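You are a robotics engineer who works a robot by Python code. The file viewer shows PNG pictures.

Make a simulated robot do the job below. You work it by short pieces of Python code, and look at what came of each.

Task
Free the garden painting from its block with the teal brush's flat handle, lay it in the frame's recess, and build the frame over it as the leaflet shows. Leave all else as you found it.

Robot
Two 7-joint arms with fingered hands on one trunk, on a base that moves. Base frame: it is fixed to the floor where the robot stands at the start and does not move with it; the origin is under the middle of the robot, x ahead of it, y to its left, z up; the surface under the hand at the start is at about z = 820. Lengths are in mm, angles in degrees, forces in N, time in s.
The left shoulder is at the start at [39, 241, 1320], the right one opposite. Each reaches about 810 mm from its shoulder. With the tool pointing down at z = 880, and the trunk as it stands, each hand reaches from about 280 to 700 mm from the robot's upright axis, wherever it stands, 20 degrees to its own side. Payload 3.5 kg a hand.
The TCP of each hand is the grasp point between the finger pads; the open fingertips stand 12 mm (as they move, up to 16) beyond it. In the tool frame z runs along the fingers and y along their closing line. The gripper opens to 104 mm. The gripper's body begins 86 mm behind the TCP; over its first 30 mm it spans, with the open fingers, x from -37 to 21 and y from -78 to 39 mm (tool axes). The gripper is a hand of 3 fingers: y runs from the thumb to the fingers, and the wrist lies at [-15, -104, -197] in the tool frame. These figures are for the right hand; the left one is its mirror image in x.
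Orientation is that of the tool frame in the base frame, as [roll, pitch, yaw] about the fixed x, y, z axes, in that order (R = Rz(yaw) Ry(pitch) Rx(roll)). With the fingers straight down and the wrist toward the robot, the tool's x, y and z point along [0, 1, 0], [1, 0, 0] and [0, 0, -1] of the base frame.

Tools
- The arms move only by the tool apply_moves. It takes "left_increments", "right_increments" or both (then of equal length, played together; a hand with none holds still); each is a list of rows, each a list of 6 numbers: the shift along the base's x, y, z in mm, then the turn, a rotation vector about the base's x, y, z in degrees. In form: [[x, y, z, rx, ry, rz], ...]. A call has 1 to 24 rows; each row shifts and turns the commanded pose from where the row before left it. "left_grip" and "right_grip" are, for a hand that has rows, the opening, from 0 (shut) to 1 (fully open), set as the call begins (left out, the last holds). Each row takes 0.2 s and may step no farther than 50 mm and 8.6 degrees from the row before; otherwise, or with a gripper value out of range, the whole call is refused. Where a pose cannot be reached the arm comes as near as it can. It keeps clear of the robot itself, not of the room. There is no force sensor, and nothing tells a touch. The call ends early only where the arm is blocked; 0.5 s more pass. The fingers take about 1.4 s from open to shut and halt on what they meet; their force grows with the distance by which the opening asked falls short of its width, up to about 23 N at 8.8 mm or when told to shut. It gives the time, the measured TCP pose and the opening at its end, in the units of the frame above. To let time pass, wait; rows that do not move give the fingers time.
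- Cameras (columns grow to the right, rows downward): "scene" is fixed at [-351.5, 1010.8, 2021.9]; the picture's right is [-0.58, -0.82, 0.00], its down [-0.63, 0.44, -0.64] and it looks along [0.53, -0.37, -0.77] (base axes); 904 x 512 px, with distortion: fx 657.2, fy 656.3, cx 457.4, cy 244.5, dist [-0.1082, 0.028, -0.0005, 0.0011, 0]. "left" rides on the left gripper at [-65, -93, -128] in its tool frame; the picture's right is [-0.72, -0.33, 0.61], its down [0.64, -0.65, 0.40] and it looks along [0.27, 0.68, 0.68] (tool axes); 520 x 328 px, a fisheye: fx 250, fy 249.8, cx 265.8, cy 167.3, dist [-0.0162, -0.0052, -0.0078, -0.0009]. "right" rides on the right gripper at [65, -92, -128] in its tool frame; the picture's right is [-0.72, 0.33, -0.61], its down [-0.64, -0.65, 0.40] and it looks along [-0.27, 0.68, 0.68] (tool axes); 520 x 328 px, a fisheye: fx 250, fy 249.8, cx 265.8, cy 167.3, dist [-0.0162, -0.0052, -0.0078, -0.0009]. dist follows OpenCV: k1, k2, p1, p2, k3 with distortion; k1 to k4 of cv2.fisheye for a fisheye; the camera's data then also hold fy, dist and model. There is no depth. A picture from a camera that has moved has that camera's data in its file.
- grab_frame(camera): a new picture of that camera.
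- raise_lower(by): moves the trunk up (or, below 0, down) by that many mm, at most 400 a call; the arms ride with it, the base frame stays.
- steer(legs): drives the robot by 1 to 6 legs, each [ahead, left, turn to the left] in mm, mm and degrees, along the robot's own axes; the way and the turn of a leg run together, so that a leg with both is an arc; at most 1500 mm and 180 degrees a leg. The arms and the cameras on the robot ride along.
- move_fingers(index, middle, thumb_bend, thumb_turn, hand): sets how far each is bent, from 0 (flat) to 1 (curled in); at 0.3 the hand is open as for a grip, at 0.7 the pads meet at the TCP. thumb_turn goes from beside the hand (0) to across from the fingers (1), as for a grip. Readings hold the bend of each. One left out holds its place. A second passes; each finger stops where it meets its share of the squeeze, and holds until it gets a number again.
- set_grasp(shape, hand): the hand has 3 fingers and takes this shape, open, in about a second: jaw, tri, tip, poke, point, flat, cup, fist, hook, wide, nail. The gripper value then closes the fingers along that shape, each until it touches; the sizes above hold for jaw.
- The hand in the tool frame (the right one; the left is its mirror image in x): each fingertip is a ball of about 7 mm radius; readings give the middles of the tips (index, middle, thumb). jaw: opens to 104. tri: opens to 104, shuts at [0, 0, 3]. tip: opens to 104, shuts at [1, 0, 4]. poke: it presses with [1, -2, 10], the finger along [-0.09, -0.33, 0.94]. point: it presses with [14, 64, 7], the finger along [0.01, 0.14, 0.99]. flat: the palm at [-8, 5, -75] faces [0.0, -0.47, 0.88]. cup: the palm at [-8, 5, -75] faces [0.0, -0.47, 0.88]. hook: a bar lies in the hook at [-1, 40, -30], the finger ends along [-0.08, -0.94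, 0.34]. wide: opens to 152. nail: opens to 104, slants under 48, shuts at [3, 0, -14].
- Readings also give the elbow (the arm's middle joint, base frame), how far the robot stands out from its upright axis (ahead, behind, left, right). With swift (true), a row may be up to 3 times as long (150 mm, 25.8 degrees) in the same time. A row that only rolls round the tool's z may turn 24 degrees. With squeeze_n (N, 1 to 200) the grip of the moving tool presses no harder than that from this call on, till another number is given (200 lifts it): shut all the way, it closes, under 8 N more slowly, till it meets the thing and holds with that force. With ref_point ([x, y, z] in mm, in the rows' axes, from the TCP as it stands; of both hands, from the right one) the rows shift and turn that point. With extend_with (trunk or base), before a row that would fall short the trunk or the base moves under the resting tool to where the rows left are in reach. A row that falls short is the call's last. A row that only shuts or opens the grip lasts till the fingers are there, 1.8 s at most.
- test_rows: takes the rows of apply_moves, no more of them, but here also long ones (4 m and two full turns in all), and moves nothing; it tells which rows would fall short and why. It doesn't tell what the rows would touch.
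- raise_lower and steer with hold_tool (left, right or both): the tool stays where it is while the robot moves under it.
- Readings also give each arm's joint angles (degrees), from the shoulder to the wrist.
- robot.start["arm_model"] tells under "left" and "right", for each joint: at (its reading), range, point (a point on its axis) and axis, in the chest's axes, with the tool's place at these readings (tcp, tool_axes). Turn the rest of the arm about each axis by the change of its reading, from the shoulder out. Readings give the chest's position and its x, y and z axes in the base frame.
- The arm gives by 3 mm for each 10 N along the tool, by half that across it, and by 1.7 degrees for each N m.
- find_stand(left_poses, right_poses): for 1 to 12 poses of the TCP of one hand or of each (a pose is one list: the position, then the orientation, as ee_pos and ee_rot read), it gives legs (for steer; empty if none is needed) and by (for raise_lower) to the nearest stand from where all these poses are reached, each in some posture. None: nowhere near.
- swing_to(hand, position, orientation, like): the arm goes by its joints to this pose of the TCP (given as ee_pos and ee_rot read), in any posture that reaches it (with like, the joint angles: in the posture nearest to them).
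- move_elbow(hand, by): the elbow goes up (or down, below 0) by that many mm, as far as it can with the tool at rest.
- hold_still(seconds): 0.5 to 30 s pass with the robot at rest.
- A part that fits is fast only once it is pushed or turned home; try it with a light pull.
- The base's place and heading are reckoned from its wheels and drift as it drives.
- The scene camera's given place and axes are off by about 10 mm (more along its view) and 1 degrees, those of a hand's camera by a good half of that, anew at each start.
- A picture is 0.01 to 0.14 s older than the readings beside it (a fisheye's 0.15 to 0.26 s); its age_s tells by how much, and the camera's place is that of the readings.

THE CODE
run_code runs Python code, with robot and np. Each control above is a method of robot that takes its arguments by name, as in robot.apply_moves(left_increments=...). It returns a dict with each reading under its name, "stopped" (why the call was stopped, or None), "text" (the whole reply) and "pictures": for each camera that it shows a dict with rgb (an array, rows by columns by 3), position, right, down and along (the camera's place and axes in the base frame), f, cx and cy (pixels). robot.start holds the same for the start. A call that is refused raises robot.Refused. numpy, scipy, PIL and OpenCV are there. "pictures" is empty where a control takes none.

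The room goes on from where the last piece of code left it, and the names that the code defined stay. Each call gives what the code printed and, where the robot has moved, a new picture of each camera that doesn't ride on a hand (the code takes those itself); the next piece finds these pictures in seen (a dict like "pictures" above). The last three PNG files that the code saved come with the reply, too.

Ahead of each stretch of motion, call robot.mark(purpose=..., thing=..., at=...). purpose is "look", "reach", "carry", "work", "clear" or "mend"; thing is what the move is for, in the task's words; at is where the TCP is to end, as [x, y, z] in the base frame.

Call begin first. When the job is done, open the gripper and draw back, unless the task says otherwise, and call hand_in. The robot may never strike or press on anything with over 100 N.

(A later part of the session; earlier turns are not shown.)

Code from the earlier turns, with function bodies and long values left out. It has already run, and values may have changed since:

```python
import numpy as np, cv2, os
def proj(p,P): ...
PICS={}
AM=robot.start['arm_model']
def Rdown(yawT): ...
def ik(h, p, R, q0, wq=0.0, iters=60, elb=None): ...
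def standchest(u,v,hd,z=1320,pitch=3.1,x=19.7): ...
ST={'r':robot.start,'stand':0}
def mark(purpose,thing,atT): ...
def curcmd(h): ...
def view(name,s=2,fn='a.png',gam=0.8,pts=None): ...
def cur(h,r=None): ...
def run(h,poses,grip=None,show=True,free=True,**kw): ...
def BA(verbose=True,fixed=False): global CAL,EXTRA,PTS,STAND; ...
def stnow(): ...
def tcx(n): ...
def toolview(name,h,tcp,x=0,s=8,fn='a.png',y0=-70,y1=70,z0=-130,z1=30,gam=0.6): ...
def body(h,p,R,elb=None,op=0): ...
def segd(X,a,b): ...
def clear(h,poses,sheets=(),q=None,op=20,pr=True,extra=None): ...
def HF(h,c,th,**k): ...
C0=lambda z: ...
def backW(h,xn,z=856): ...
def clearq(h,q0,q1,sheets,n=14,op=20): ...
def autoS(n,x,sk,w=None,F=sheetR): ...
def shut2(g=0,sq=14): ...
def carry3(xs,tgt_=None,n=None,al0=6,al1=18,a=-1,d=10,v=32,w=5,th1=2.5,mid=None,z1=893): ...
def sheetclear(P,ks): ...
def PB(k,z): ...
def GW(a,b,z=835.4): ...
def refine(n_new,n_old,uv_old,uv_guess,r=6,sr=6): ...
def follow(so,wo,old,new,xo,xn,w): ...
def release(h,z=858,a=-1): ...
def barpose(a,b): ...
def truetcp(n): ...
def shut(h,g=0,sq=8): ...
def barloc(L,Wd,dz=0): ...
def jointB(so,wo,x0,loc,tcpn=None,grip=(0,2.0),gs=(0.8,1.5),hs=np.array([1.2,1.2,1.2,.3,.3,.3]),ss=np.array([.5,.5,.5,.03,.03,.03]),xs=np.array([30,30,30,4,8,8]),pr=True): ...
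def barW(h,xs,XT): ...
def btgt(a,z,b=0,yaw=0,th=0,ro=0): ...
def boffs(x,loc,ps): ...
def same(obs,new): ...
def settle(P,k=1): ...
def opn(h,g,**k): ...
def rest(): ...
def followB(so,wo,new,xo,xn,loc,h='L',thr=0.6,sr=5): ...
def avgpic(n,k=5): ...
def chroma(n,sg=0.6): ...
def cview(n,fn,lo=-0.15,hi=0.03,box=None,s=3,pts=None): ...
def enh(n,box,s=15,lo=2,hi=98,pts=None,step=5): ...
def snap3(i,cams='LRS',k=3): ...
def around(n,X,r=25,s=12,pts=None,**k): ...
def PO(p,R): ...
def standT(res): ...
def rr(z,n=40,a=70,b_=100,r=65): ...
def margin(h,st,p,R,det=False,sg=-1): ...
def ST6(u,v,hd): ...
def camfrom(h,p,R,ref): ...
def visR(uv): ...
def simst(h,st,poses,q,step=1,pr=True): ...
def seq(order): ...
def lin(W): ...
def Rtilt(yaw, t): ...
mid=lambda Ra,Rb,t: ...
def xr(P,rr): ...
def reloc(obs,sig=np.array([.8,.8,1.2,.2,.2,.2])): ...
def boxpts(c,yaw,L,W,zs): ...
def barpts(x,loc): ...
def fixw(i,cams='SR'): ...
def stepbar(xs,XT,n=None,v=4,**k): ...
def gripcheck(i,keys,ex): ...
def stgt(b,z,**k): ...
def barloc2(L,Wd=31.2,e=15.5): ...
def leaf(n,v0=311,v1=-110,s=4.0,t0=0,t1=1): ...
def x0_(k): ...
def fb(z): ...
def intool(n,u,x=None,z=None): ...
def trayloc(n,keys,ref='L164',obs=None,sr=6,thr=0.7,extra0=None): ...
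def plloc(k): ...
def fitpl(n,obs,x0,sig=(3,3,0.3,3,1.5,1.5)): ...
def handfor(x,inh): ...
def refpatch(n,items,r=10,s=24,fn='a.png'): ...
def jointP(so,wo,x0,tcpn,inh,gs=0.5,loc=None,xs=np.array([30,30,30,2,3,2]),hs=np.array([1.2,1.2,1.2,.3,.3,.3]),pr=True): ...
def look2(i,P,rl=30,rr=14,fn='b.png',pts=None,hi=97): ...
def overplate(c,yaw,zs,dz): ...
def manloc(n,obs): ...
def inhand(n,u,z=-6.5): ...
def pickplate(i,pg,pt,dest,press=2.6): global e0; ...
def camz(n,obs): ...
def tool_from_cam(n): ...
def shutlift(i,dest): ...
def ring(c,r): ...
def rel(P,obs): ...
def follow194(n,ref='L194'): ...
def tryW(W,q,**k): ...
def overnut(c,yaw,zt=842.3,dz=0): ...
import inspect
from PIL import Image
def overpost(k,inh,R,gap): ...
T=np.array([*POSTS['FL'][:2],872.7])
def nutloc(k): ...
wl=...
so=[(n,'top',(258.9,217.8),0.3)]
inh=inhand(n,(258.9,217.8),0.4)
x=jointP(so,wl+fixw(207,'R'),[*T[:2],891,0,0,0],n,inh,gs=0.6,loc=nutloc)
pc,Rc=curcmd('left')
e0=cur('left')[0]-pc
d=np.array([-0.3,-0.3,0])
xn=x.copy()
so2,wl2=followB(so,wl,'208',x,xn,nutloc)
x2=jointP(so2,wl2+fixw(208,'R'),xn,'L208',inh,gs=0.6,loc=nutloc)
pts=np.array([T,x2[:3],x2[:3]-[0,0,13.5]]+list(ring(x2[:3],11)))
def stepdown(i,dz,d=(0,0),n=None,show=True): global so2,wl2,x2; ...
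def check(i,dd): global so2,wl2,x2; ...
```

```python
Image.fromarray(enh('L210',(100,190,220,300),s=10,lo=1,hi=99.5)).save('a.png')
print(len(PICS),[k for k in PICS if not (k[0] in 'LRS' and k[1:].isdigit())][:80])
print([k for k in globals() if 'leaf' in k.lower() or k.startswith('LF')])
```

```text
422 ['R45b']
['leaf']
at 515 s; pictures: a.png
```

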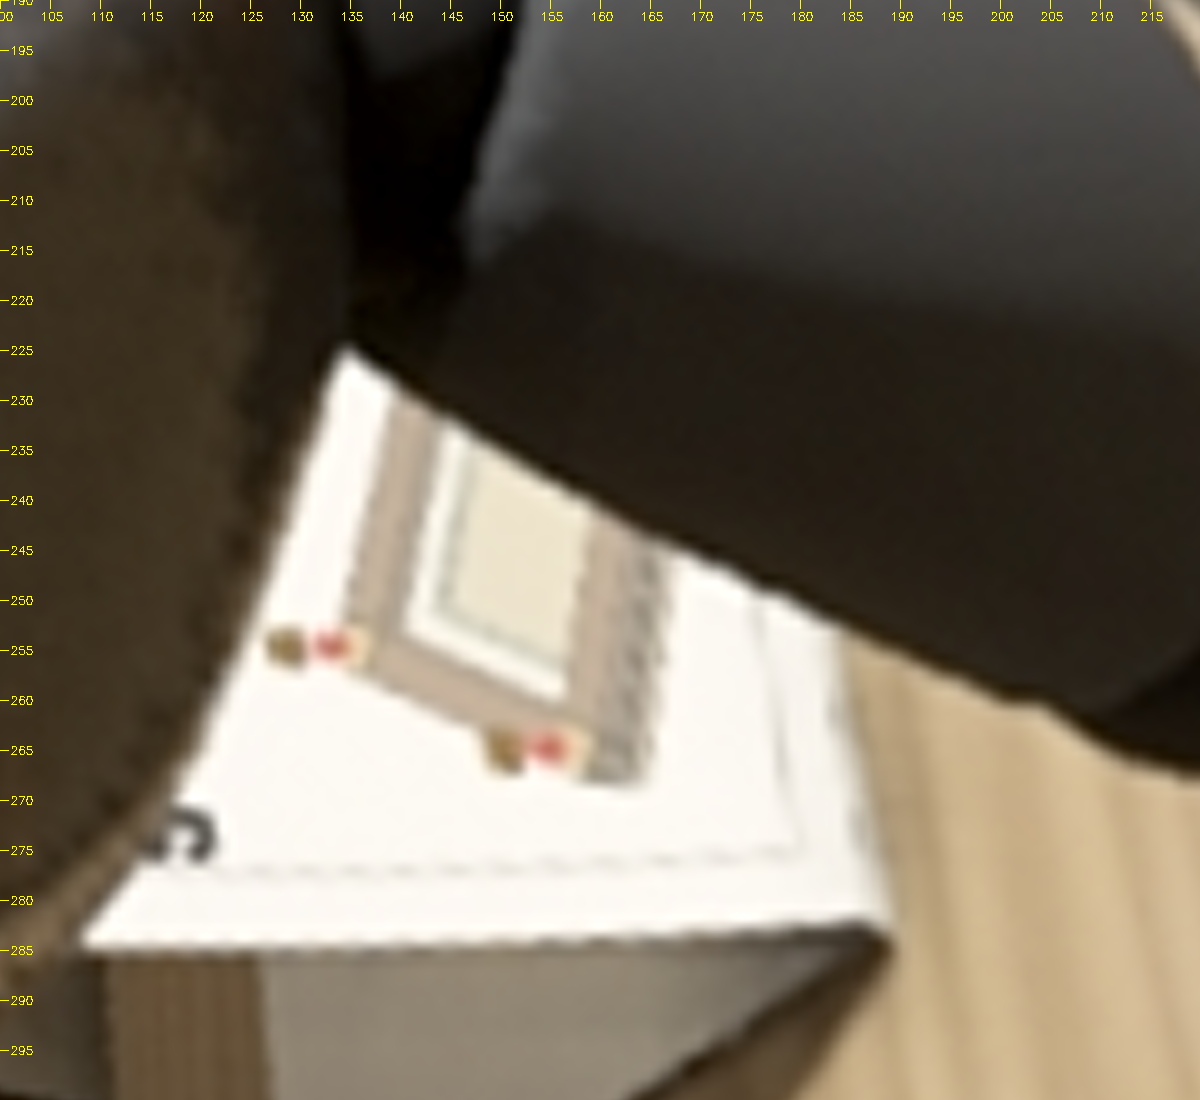

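```python
print(type(leaf), getattr(leaf,'shape',None))
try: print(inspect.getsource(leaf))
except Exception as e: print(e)
# best views of step 9 and of the nuts
def rank(X,nrm=None,k=12):
    out=[]
    for n in PICS:
        if n[0]=='S': continue
        try: c=tcx(n)
        except Exception as e: continue
        d=X-c['position']; D=np.linalg.norm(d)
        if d@c['along']<0.3*D: continue
        uv=proj(c,X)[0]
        if 15<uv[0]<505 and 12<uv[1]<316: out.append((round(D),n,uv.round().tolist(),round(np.degrees(np.arcsin(-d[2]/D)))))
    return sorted(out)[:k]
print(rank(np.array([700,260,870.]),k=25))
print(rank(np.array([881,649,836.]),k=30))
print(rank(np.array([880,531,836.]),k=30))
```

```text
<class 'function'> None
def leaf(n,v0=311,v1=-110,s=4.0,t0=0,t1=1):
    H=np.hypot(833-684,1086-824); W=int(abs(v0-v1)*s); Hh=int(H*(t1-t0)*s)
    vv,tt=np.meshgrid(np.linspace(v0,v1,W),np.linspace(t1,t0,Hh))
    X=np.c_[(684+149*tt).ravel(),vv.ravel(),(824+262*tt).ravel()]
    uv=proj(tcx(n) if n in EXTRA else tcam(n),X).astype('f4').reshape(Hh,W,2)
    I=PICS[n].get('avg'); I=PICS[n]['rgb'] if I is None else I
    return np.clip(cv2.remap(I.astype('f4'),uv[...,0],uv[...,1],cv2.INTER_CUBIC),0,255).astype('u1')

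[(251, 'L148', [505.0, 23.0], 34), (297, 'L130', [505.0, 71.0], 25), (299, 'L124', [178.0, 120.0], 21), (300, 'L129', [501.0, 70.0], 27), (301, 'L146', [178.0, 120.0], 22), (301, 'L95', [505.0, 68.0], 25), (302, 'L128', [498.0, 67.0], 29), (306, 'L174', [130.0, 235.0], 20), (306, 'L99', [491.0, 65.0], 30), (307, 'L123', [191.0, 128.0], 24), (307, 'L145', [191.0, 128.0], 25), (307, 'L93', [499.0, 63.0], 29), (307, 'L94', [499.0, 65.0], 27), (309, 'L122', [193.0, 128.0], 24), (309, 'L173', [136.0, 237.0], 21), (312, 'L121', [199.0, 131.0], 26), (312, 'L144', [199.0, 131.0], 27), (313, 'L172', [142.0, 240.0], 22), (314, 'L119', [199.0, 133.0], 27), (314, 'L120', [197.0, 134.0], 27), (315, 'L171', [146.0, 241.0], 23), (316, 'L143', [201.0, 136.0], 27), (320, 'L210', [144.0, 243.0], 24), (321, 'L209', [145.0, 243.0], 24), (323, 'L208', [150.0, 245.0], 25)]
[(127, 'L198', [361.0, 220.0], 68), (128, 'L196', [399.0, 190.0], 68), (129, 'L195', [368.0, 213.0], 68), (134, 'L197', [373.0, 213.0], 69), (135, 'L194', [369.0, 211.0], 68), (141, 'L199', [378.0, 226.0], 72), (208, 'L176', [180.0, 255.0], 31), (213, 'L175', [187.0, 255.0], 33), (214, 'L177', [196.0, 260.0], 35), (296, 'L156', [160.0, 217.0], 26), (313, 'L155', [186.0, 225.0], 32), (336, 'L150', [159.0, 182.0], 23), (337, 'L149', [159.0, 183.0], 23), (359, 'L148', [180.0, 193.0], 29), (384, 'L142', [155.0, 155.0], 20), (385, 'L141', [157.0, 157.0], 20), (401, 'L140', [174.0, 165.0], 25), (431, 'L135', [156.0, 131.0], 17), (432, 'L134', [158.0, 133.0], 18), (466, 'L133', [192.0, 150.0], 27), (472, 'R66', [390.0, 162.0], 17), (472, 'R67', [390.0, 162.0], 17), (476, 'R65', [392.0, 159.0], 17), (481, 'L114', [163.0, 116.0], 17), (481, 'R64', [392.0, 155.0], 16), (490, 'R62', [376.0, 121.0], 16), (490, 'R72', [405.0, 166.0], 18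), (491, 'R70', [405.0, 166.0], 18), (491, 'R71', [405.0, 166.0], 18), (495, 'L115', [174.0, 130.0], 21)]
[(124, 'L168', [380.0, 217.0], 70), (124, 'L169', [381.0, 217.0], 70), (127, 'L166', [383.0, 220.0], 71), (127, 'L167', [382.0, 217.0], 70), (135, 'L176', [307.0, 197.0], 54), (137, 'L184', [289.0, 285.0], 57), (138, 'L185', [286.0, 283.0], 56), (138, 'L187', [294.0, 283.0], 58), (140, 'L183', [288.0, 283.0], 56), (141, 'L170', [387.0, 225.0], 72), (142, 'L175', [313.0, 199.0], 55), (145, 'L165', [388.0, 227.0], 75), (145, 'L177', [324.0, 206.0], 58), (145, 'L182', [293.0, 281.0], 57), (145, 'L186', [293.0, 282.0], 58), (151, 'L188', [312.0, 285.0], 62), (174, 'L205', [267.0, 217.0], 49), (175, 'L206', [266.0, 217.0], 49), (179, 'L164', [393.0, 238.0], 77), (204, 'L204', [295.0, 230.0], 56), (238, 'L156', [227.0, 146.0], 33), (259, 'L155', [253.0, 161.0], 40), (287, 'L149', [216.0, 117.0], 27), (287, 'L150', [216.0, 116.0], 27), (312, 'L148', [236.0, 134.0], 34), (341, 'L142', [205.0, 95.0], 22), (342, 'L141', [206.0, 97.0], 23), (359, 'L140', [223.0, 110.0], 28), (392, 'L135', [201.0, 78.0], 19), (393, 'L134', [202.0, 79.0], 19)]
at 515 s; pictures: none, as the robot has not moved
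```

```python
ims=[leaf(n,311,-110,s=3.2,t0=0,t1=0.42) for n in ['L124','L146','L121']]
Image.fromarray(np.vstack(ims)).save('a.png')
ims=[]
for n,X in [('L176',[881,649,836]),('L177',[881,649,836]),('L156',[880,530,836]),('L156',[881,649,836]),('L149',[880,530,836]),('L150',[881,649,836]),('L155',[880,530,836]),('L142',[880,530,836])]:
    ims.append(around(n,np.array(X,float),r=20,s=12))
Image.fromarray(np.vstack([np.hstack(ims[:4]),np.hstack(ims[4:])])).save('b.png')
```

```text
at 515 s; pictures: a.png, b.png
```

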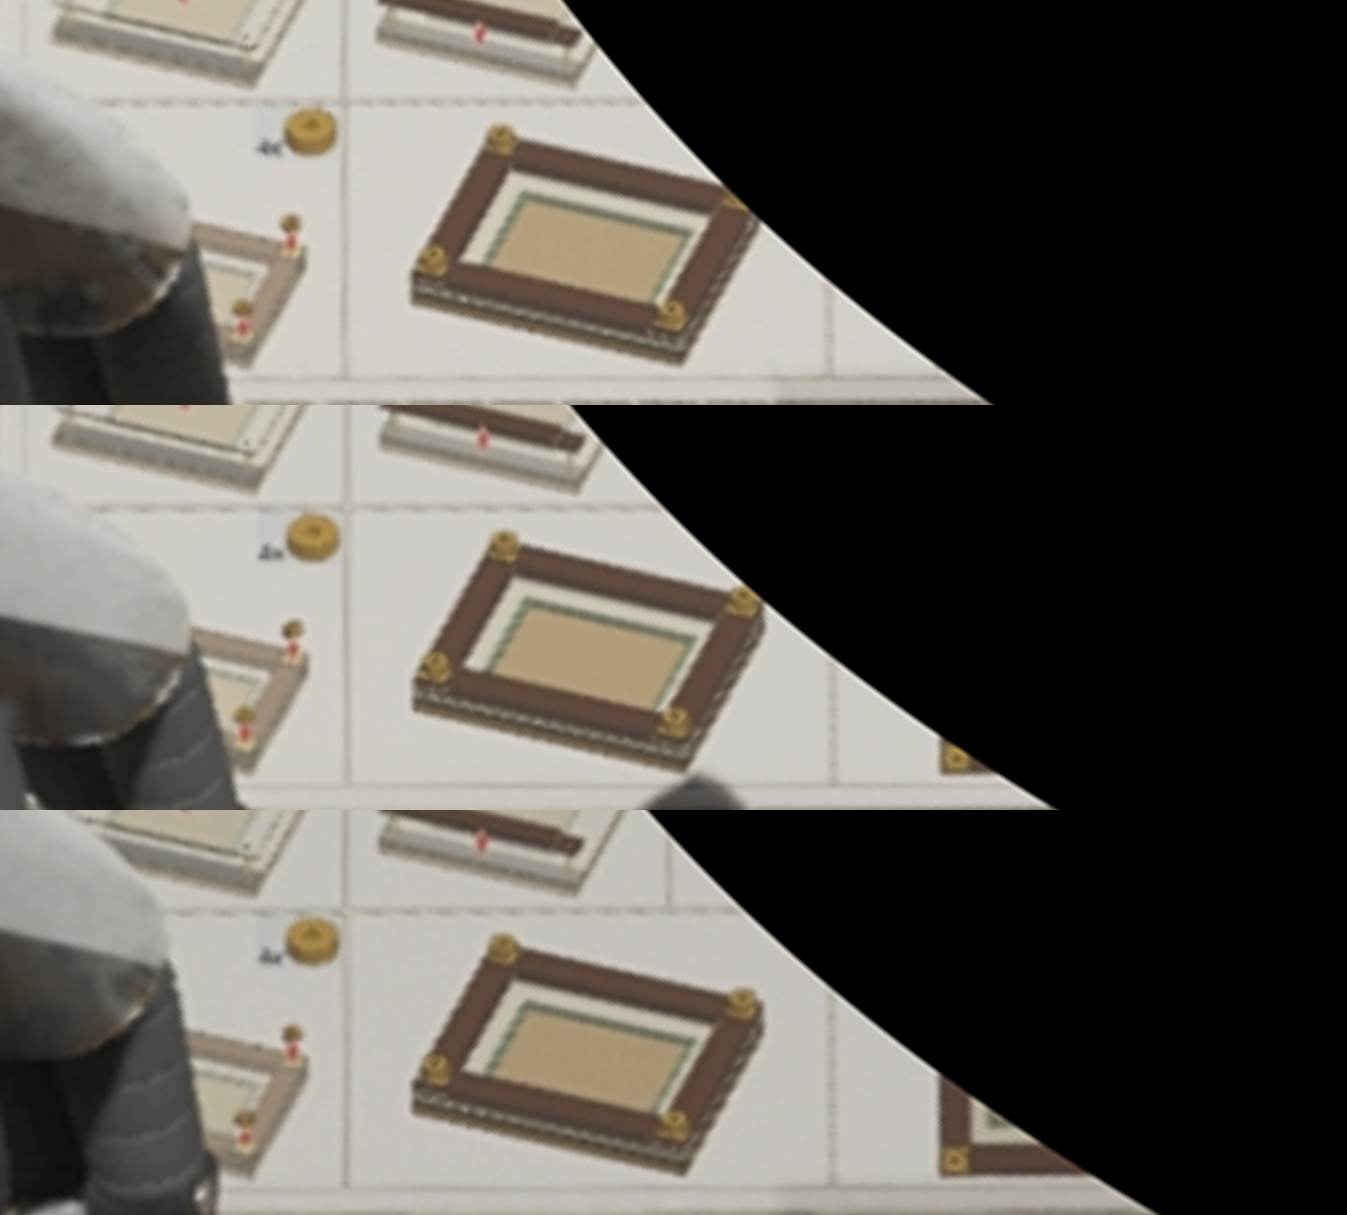

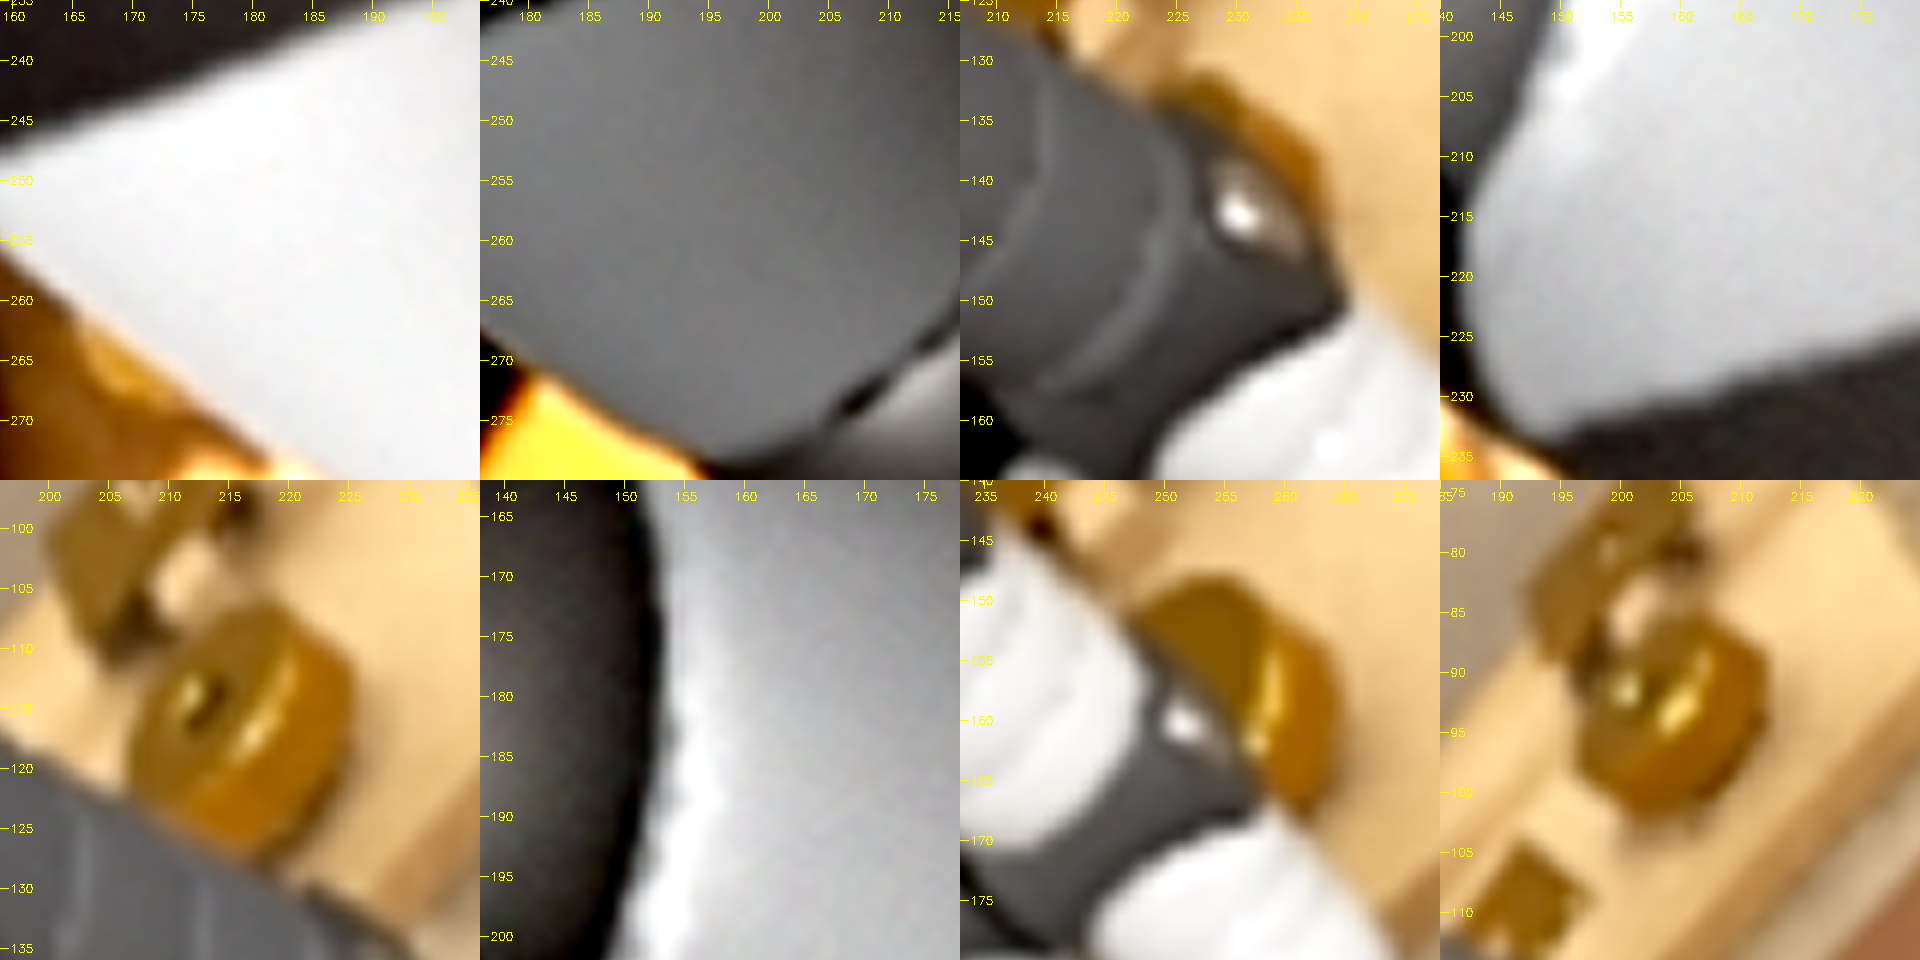

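```python
q=ST['r']['left_joint angles']; print(q)
print([(j['range']) for j in robot.start['arm_model']['left']['joints']] if 'joints' in robot.start['arm_model']['left'] else robot.start['arm_model']['left'].keys())
pc,Rc=curcmd('left'); inhc=np.array([4.5,0.4,0]); ax=pc+Rc@inhc; print(ax)
def turnposes(ax,inhc,y0,y1,z0,z1,step=15):
    n=int(np.ceil(abs(y1-y0)/step)); out=[]
    for j in range(1,n+1):
        R=Rdown(y0+(y1-y0)*j/n); p=np.array([ax[0],ax[1],0])-R@inhc; p[2]=z0+(z1-z0)*j/n; out.append((p,R))
    return out
def simq(P,q):
    cp,cR=standchest(*stnow()); qq=np.array(q,float); Q=[];E=[]
    for p,R in P: qq,e=ik('left',cR.T@(p-cp),cR.T@R,qq); Q.append(qq); E.append(e)
    return np.array(Q),E
```

```text
[26.6, 56.3, -39.3, 116.0, 43.4, -56.5, 21.0]
dict_keys(['at', 'range', 'point', 'axis', 'slides', 'tcp', 'tool_axes'])
[532.8727731  339.25004706 871.12461689]
at 515 s; pictures: none, as the robot has not moved
```

```python
print(AM['left']['range'])
P=turnposes(ax,inhc,-90,-240,874,874,10); simst('left',stnow(),P,q)
P=turnposes(ax,inhc,-90,70,874,874,10); simst('left',stnow(),P,q)
```

```text
[[-66.0, 170.0], [-23.0, 147.0], [-147.0, 147.0], [2.0, 144.0], [-164.0, 164.0], [-115.0, 115.0], [-172.0, 172.0]]
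   [529. 340. 874.] [30, 59, -42, 113, 55, -52, 6] sw 72 td 282 e 0.1 elb [ 610.  716. 1091.] wr [ 561.  441. 1071.]
   [529. 341. 874.] [33, 59, -44, 109, 66, -51, -10] sw 74 td 295 e 0.1 elb [ 614.  711. 1099.] wr [ 579.  434. 1071.]
   [529. 342. 874.] [36, 59, -46, 105, 77, -52, -26] sw 74 td 307 e 0.1 elb [ 617.  702. 1102.] wr [ 594.  425. 1071.]
   [530. 342. 874.] [39, 57, -47, 100, 85, -57, -41] sw 73 td 312 e 0.1 elb [ 617.  691. 1101.] wr [ 608.  413. 1071.]
   [530. 343. 874.] [42, 55, -48, 96, 91, -63, -54] sw 72 td 315 e 0.1 elb [ 615.  677. 1099.] wr [ 620.  399. 1071.]
   [531. 343. 874.] [45, 53, -49, 91, 95, -69, -65] sw 70 td 316 e 0.0 elb [ 613.  661. 1097.] wr [ 629.  383. 1071.]
   [532. 344. 874.] [48, 50, -50, 86, 97, -76, -75] sw 69 td 311 e 0.0 elb [ 610.  643. 1096.] wr [ 635.  365. 1071.]
   [532. 344. 874.] [51, 47, -51, 81, 98, -83, -84] sw 68 td 305 e 0.0 elb [ 606.  624. 1096.] wr [ 638.  347. 1071.]
   [533. 344. 874.] [54, 44, -53, 76, 98, -89, -93] sw 67 td 299 e 0.0 elb [ 601.  605. 1098.] wr [ 638.  329. 1071.]
   [534. 344. 874.] [57, 41, -55, 72, 97, -95, -102] sw 67 td 293 e 0.0 elb [ 596.  586. 1100.] wr [ 634.  311. 1071.]
   [535. 343. 874.] [59, 38, -58, 68, 96, -100, -111] sw 67 td 288 e 0.0 elb [ 589.  569. 1103.] wr [ 628.  294. 1071.]
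   [535. 343. 874.] [62, 35, -60, 65, 94, -105, -119] sw 68 td 282 e 0.0 elb [ 583.  553. 1107.] wr [ 618.  278. 1071.]
   [536. 342. 874.] [64, 33, -63, 63, 91, -109, -127] sw 69 td 278 e 0.0 elb [ 577.  539. 1110.] wr [ 606.  264. 1071.]
   [537. 342. 874.] [65, 30, -66, 61, 89, -112, -136] sw 70 td 274 e 0.0 elb [ 571.  528. 1113.] wr [ 592.  252. 1071.]
   [537. 341. 874.] [67, 29, -69, 61, 86, -114, -143] sw 72 td 270 e 0.0 elb [ 566.  519. 1116.] wr [ 576.  243. 1071.]
   [528. 339. 874.] [25, 54, -38, 118, 34, -62, 33] sw 66 td 253 e 0.1 elb [ 595.  716. 1067.] wr [ 525.  444. 1071.]
   [529. 338. 874.] [23, 51, -37, 120, 26, -70, 44] sw 62 td 239 e 0.0 elb [ 584.  710. 1053.] wr [ 507.  441. 1071.]
   [529. 337. 874.] [23, 47, -37, 121, 19, -77, 52] sw 58 td 226 e 0.0 elb [ 573.  701. 1039.] wr [ 490.  435. 1071.]
   [529. 337. 874.] [23, 42, -37, 121, 13, -85, 60] sw 54 td 215 e 0.0 elb [ 560.  689. 1025.] wr [ 474.  426. 1071.]
   [530. 336. 874.] [24, 38, -37, 120, 8, -93, 66] sw 50 td 206 e 0.0 elb [ 546.  674. 1013.] wr [ 459.  415. 1071.]
   [530. 336. 874.] [25, 34, -37, 118, 3, -100, 72] sw 46 td 200 e 0.0 elb [ 532.  659. 1003.] wr [ 447.  401. 1071.]
   [531. 335. 874.] [26, 29, -37, 115, -1, -107, 78] sw 42 td 196 e 0.0 elb [518. 642. 995.] wr [ 438.  385. 1071.]
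   [532. 335. 874.] [27, 25, -37, 112, -5, -113, 84] sw 39 td 189 e 0.0 elb [505. 625. 990.] wr [ 431.  368. 1071.]
   [532. 335. 874.] [22, 8, -22, 108, -26, -113, 72] sw 16 td 128 e 0.0 elb [425. 607. 960.] wr [ 428.  350. 1071.]
   [533. 335. 874.] [22, -1, -15, 104, -37, -114, 72] sw 5 td 92 e 0.0 elb [386. 585. 960.] wr [ 428.  331. 1071.]
   [534. 335. 874.] [24, -8, -9, 99, -46, -114, 75] sw -3 td 70 e 0.0 elb [359. 563. 966.] wr [ 431.  313. 1071.]
   [535. 335. 874.] [26, -14, -3, 94, -54, -114, 79] sw -11 td 60 e 0.0 elb [339. 541. 977.] wr [ 437.  296. 1071.]
   [535. 336. 874.] [30, -19, 3, 89, -60, -114, 85] sw -19 td 60 e 0.0 elb [324. 519. 992.] wr [ 446.  280. 1071.]
   [536. 336. 874.] [33, -22, 10, 84, -65, -114, 91] sw -25 td 68 e 3.7 elb [ 318.  501. 1005.] wr [ 458.  267. 1069.]
   [537. 337. 874.] [37, -22, 15, 80, -65, -114, 100] sw -27 td 80 e 18.0 elb [ 326.  491. 1013.] wr [ 475.  259. 1062.]
   [537. 337. 874.] [43, -22, 22, 71, -66, -114, 109] sw -32 td 101 e 29.7 elb [ 339.  472. 1030.] wr [ 500.  244. 1055.]
at 515 s; pictures: none, as the robot has not moved
```

```python
P=turnposes(ax,inhc,-90,-205,875.2,874.6,8.3); print(len(P))
mark('work','nut',P[-1][0])
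r=run('left',P,free=False)
rest(); snap3(211,'LR',k=6); EXTRA['L211']=EXTRA['L209']; EXTRA['R211']=EXTRA['R210']
print('dev',(cur('left')[0]-curcmd('left')[0]).round(2),ST['r']['left_fingertips'],ST['r']['left_grip_width'])
view('L211',3,'a.png')
look2(211,T+[0,0,2],26,13,pts=np.array([T,T+[0,0,4]]+list(ring(T+[0,0,4],11))))
```

```text
14
left t 517.8 [535.  343.6 875.3] z [-0.002  0.001 -1.   ] y [-0.907  0.422  0.002] w 15.7 elb [ 583.  564. 1100.] q [59, 36, -56, 66, 93, -104, -114]
   err [-0.1  0.4  0.7] [0.03 0.13 0.03]
dev [-0.36  0.2   0.81] [[-6.3, 13.1, 4.1], [11.4, 15.7, 3.0], [-1.7, -16.0, 3.0]] 15.7
at 518 s; pictures: scene, a.png, b.png
```

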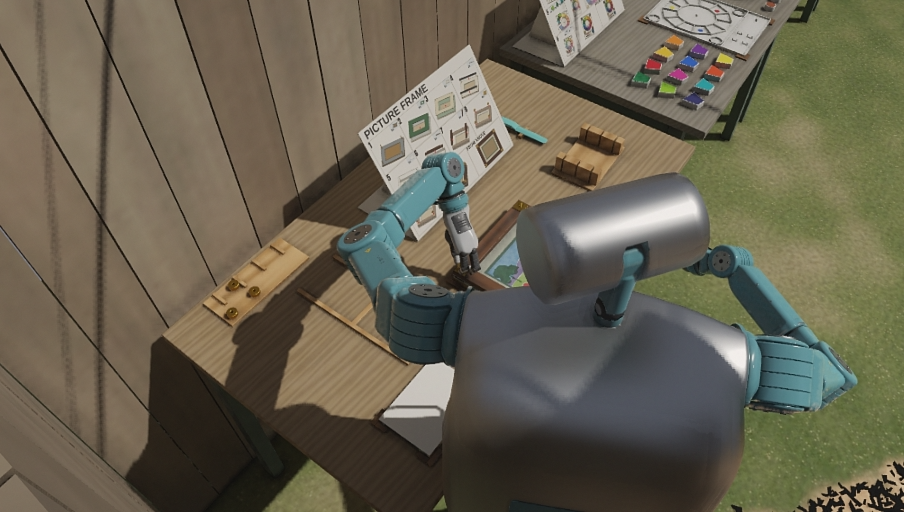

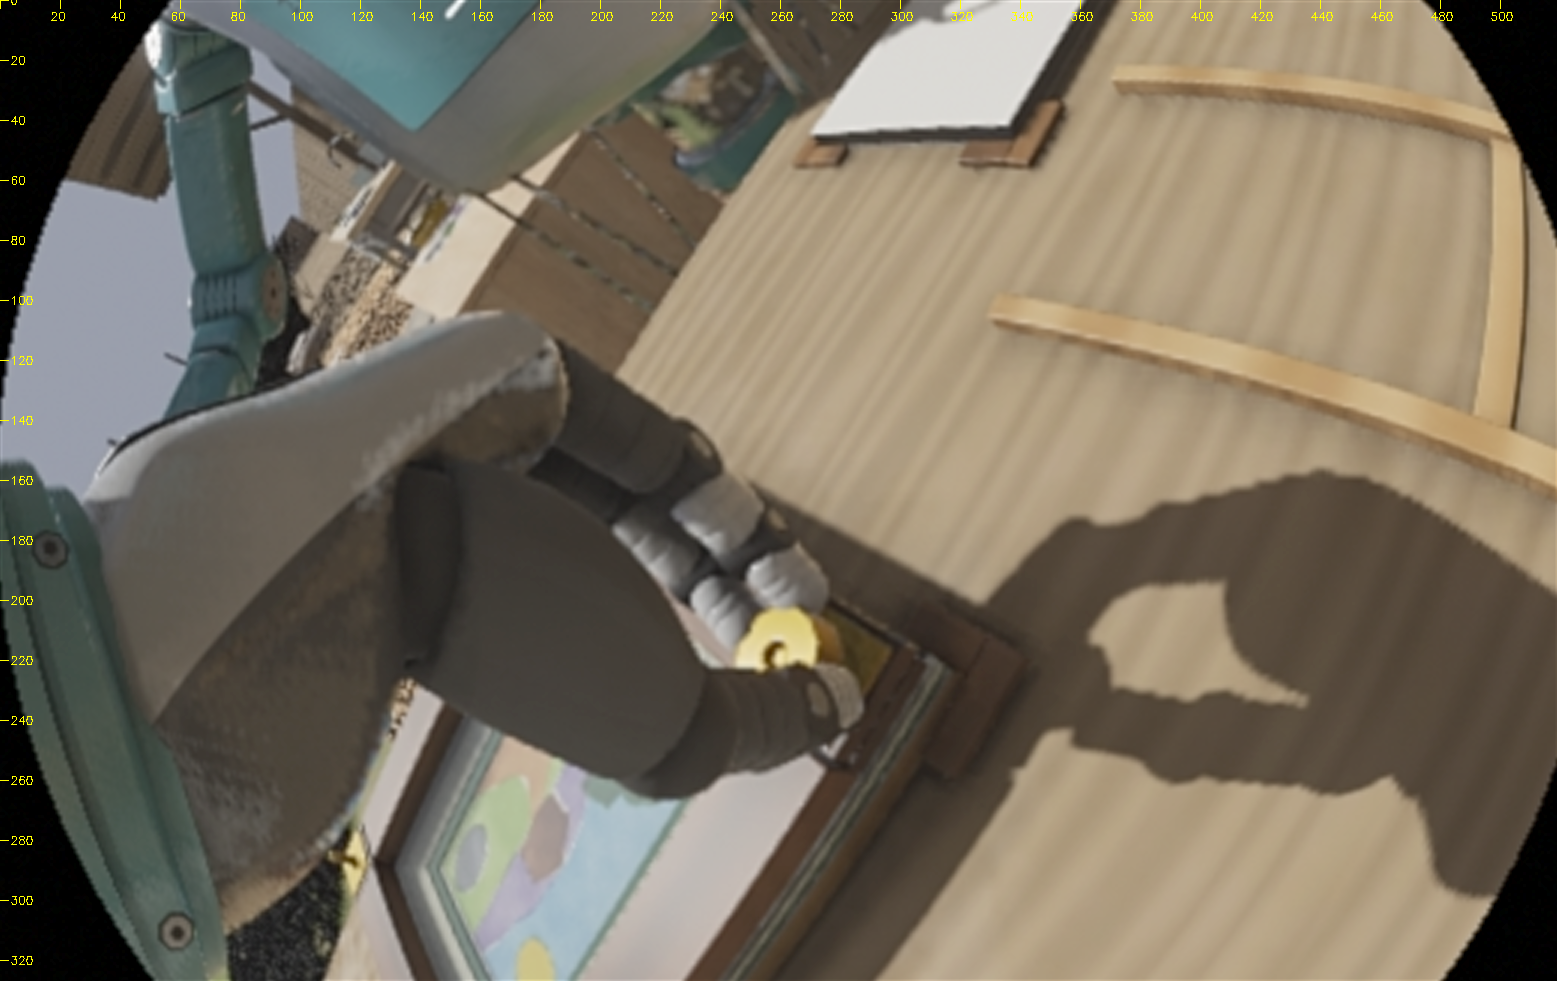

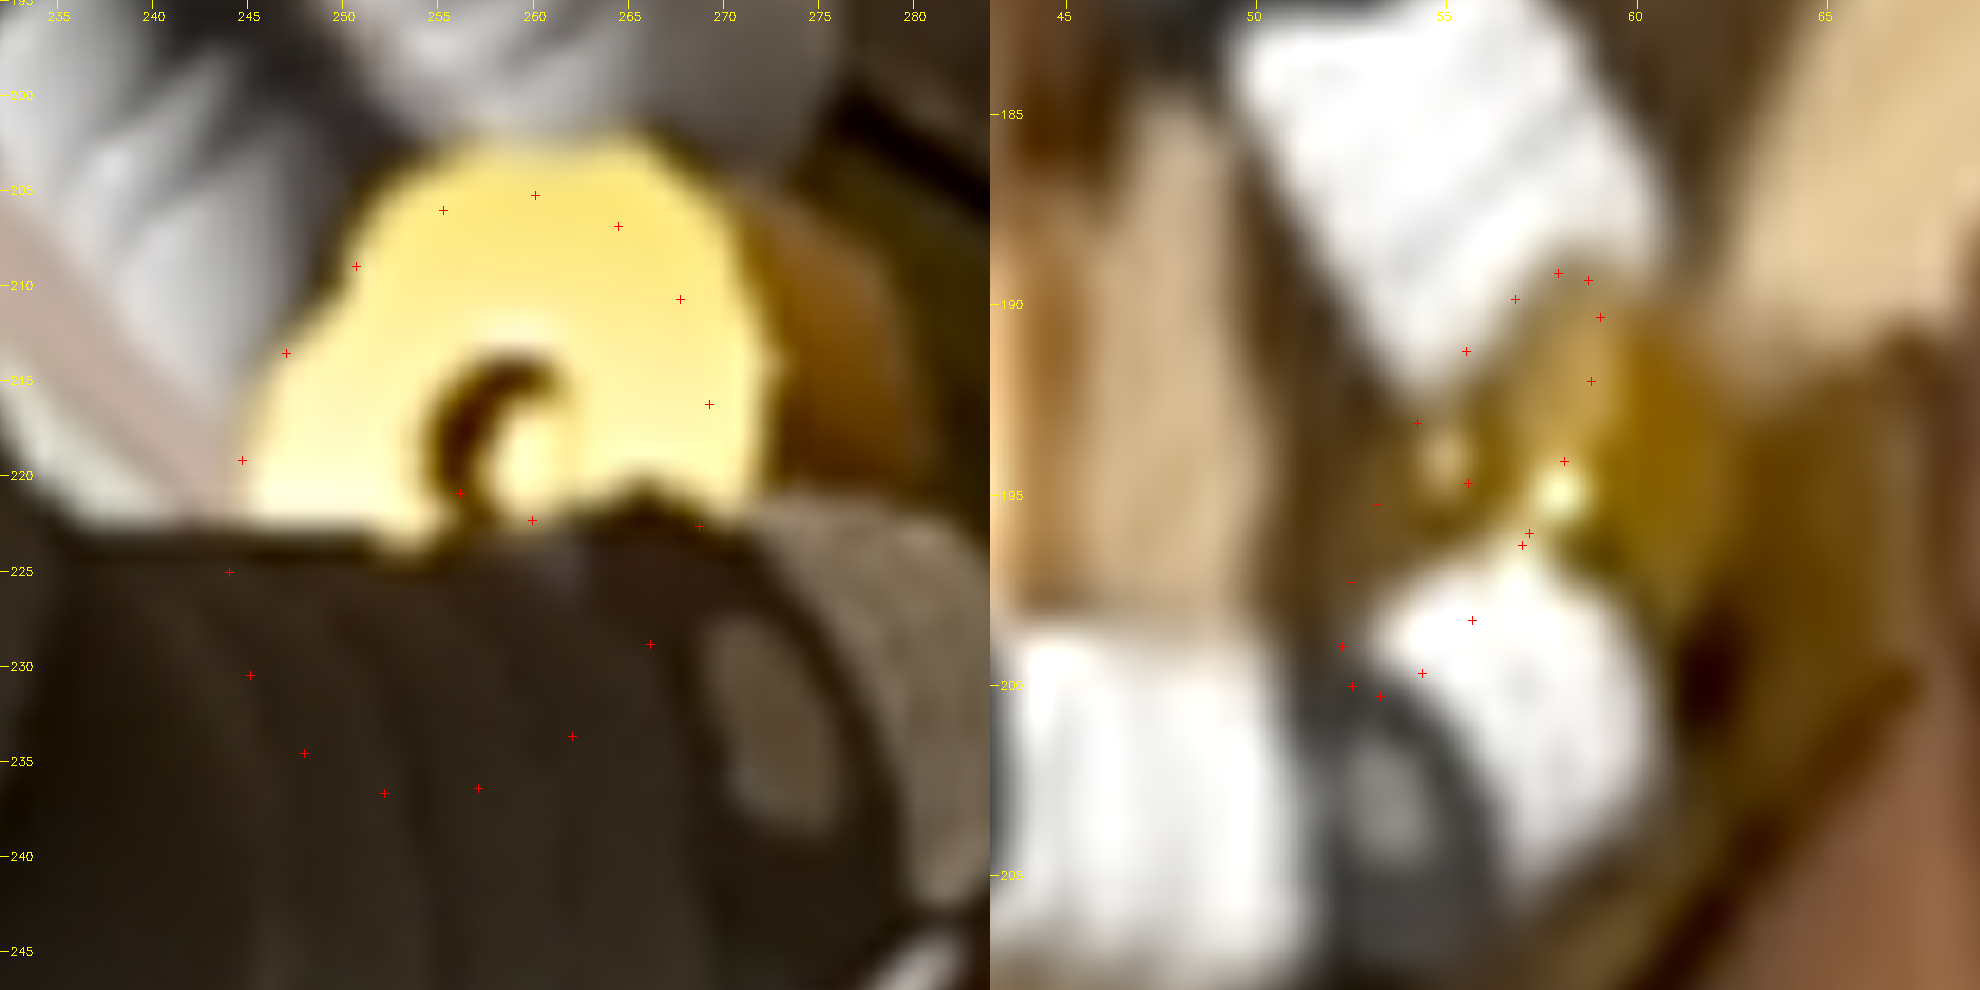

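```python
pc,Rc=curcmd('left')
r=run('left',[(pc+[0,0,2],Rc),(pc+[0,0,4],Rc)],free=False)
rest(); snap3(212,'LR',k=8); EXTRA['L212']=EXTRA['L209']; EXTRA['R212']=EXTRA['R210']
print('dev',(cur('left')[0]-curcmd('left')[0]).round(2),ST['r']['left_fingertips'],ST['r']['left_grip_width'])
look2(212,T+[0,0,2],26,13,pts=np.array([T,T+[0,0,4]]+list(ring(T+[0,0,4],11))))
```

```text
left t 518.9 [535.3 343.5 876. ] z [-0.003  0.003 -1.   ] y [-0.906  0.423  0.004] w 15.6 elb [ 585.  558. 1103.] q [60, 36, -58, 66, 94, -104, -115]
   err [ 0.1  0.3 -2.6] [ 0.18  0.16 -0.06]
dev [ 0.22  0.26 -2.33] [[-5.6, 12.1, 2.7], [9.8, 15.6, 4.2], [0.9, -15.8, 3.6]] 15.6
at 519 s; pictures: scene, b.png
```

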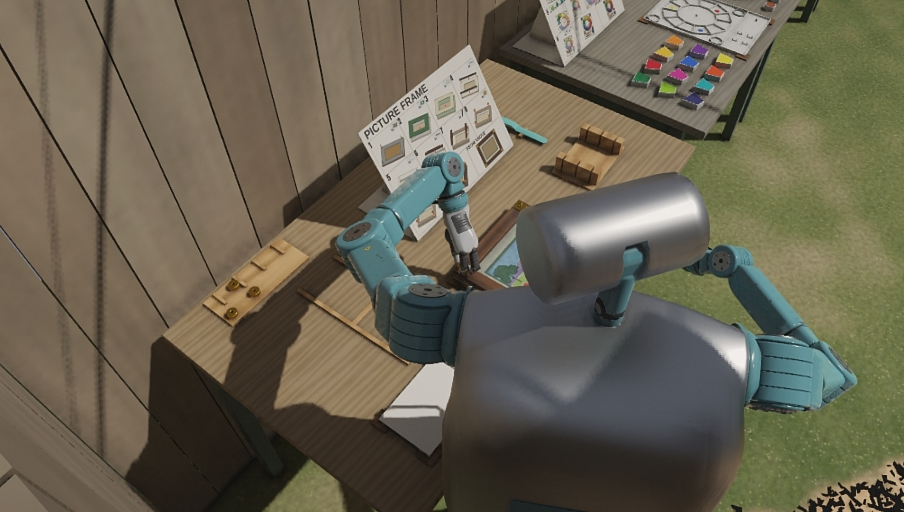

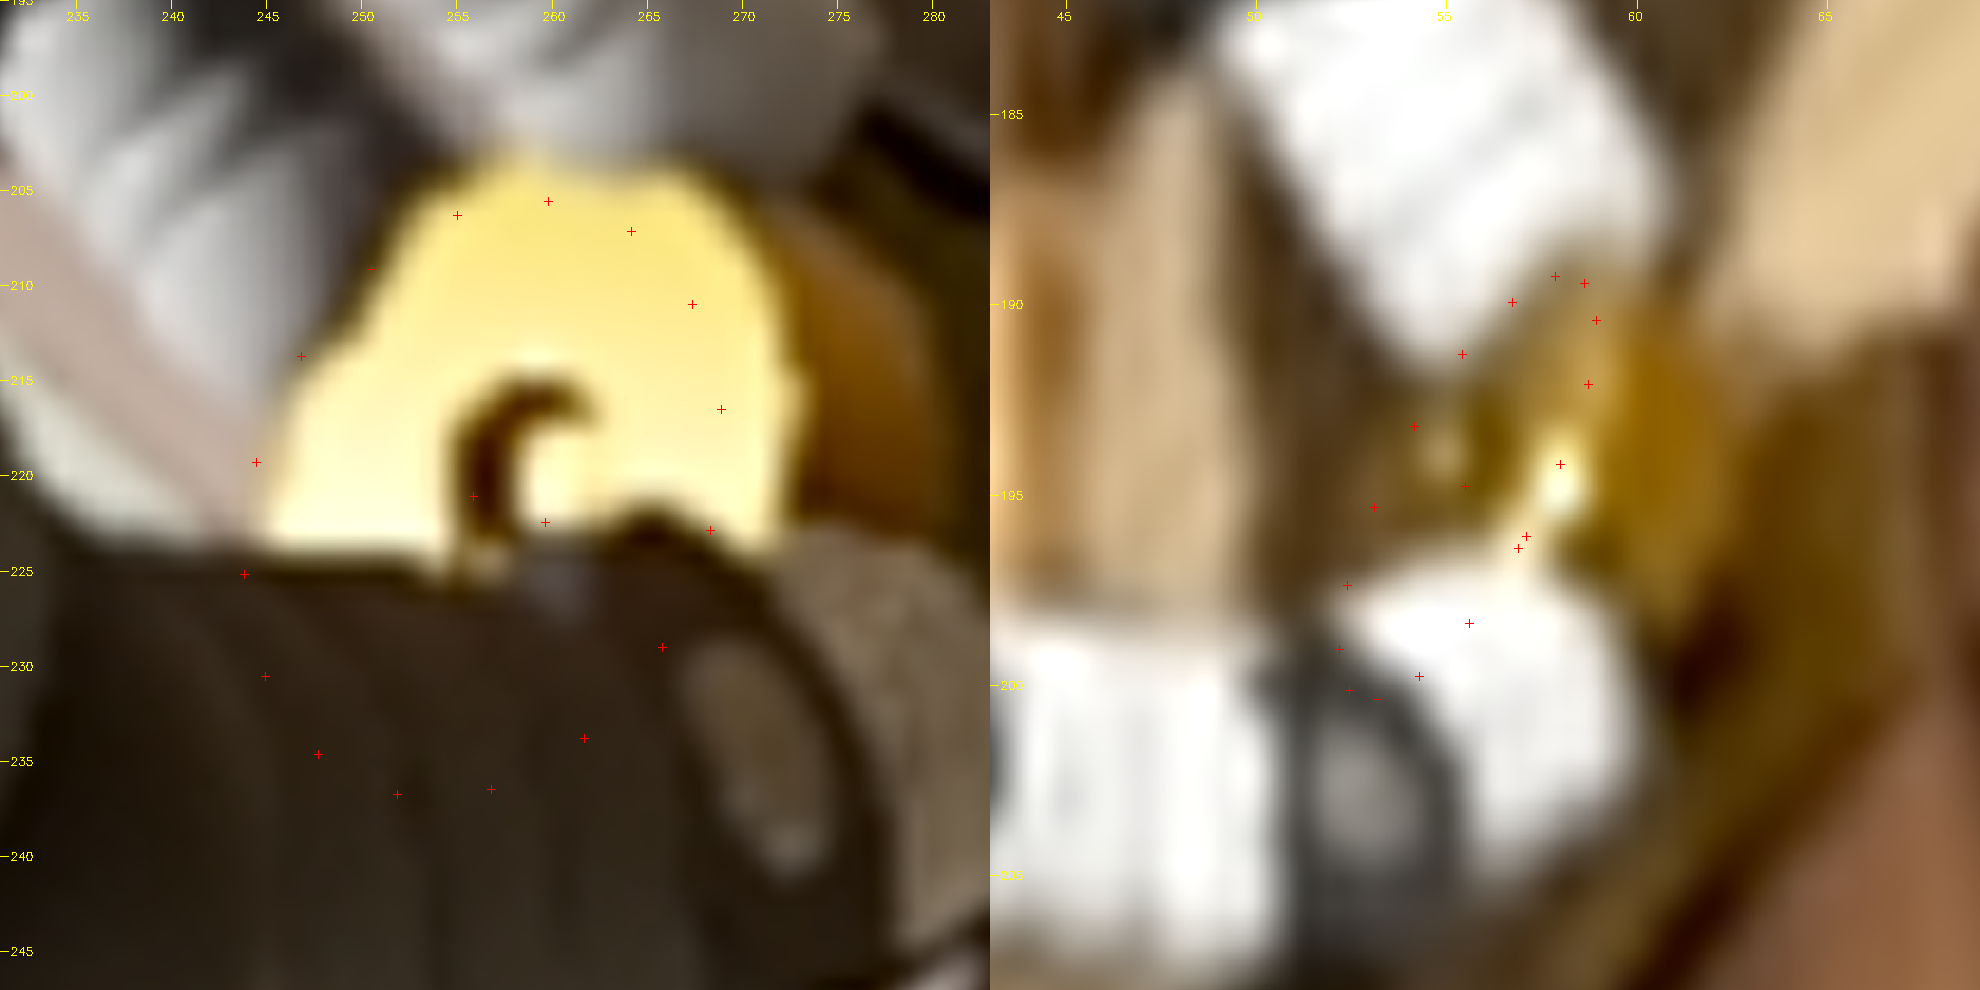

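```python
pc,Rc=curcmd('left'); print(pc)
r=run('left',[(np.array([pc[0],pc[1],z]),Rc) for z in (876,873.5,871,869,867.5)],grip=0,free=False,squeeze_n=200)
rest(); snap3(213,'LR',k=8); EXTRA['L213']=EXTRA['L209']; EXTRA['R213']=EXTRA['R210']
print('dev',(cur('left')[0]-curcmd('left')[0]).round(2),ST['r']['left_fingertips'],ST['r']['left_grip_width'])
look2(213,T+[0,0,2],26,13,pts=np.array([T,T+[0,0,4]]+list(ring(T+[0,0,4],11))))
```

```text
[535.13707839 343.1593848  878.6       ]
left t 520.6 [535.4 343.7 874.5] z [-0.005 -0.005 -1.   ] y [-0.905  0.425  0.002] w 15.7 elb [ 585.  560. 1101.] q [60, 36, -58, 66, 94, -103, -116]
   err [0.3 0.6 7. ] [-0.27  0.28 -0.13]
dev [0.31 0.36 7.12] [[-5.9, 11.4, 1.8], [10.6, 15.1, 2.5], [0.5, -15.5, 2.6]] 15.7
at 521 s; pictures: scene, b.png
```

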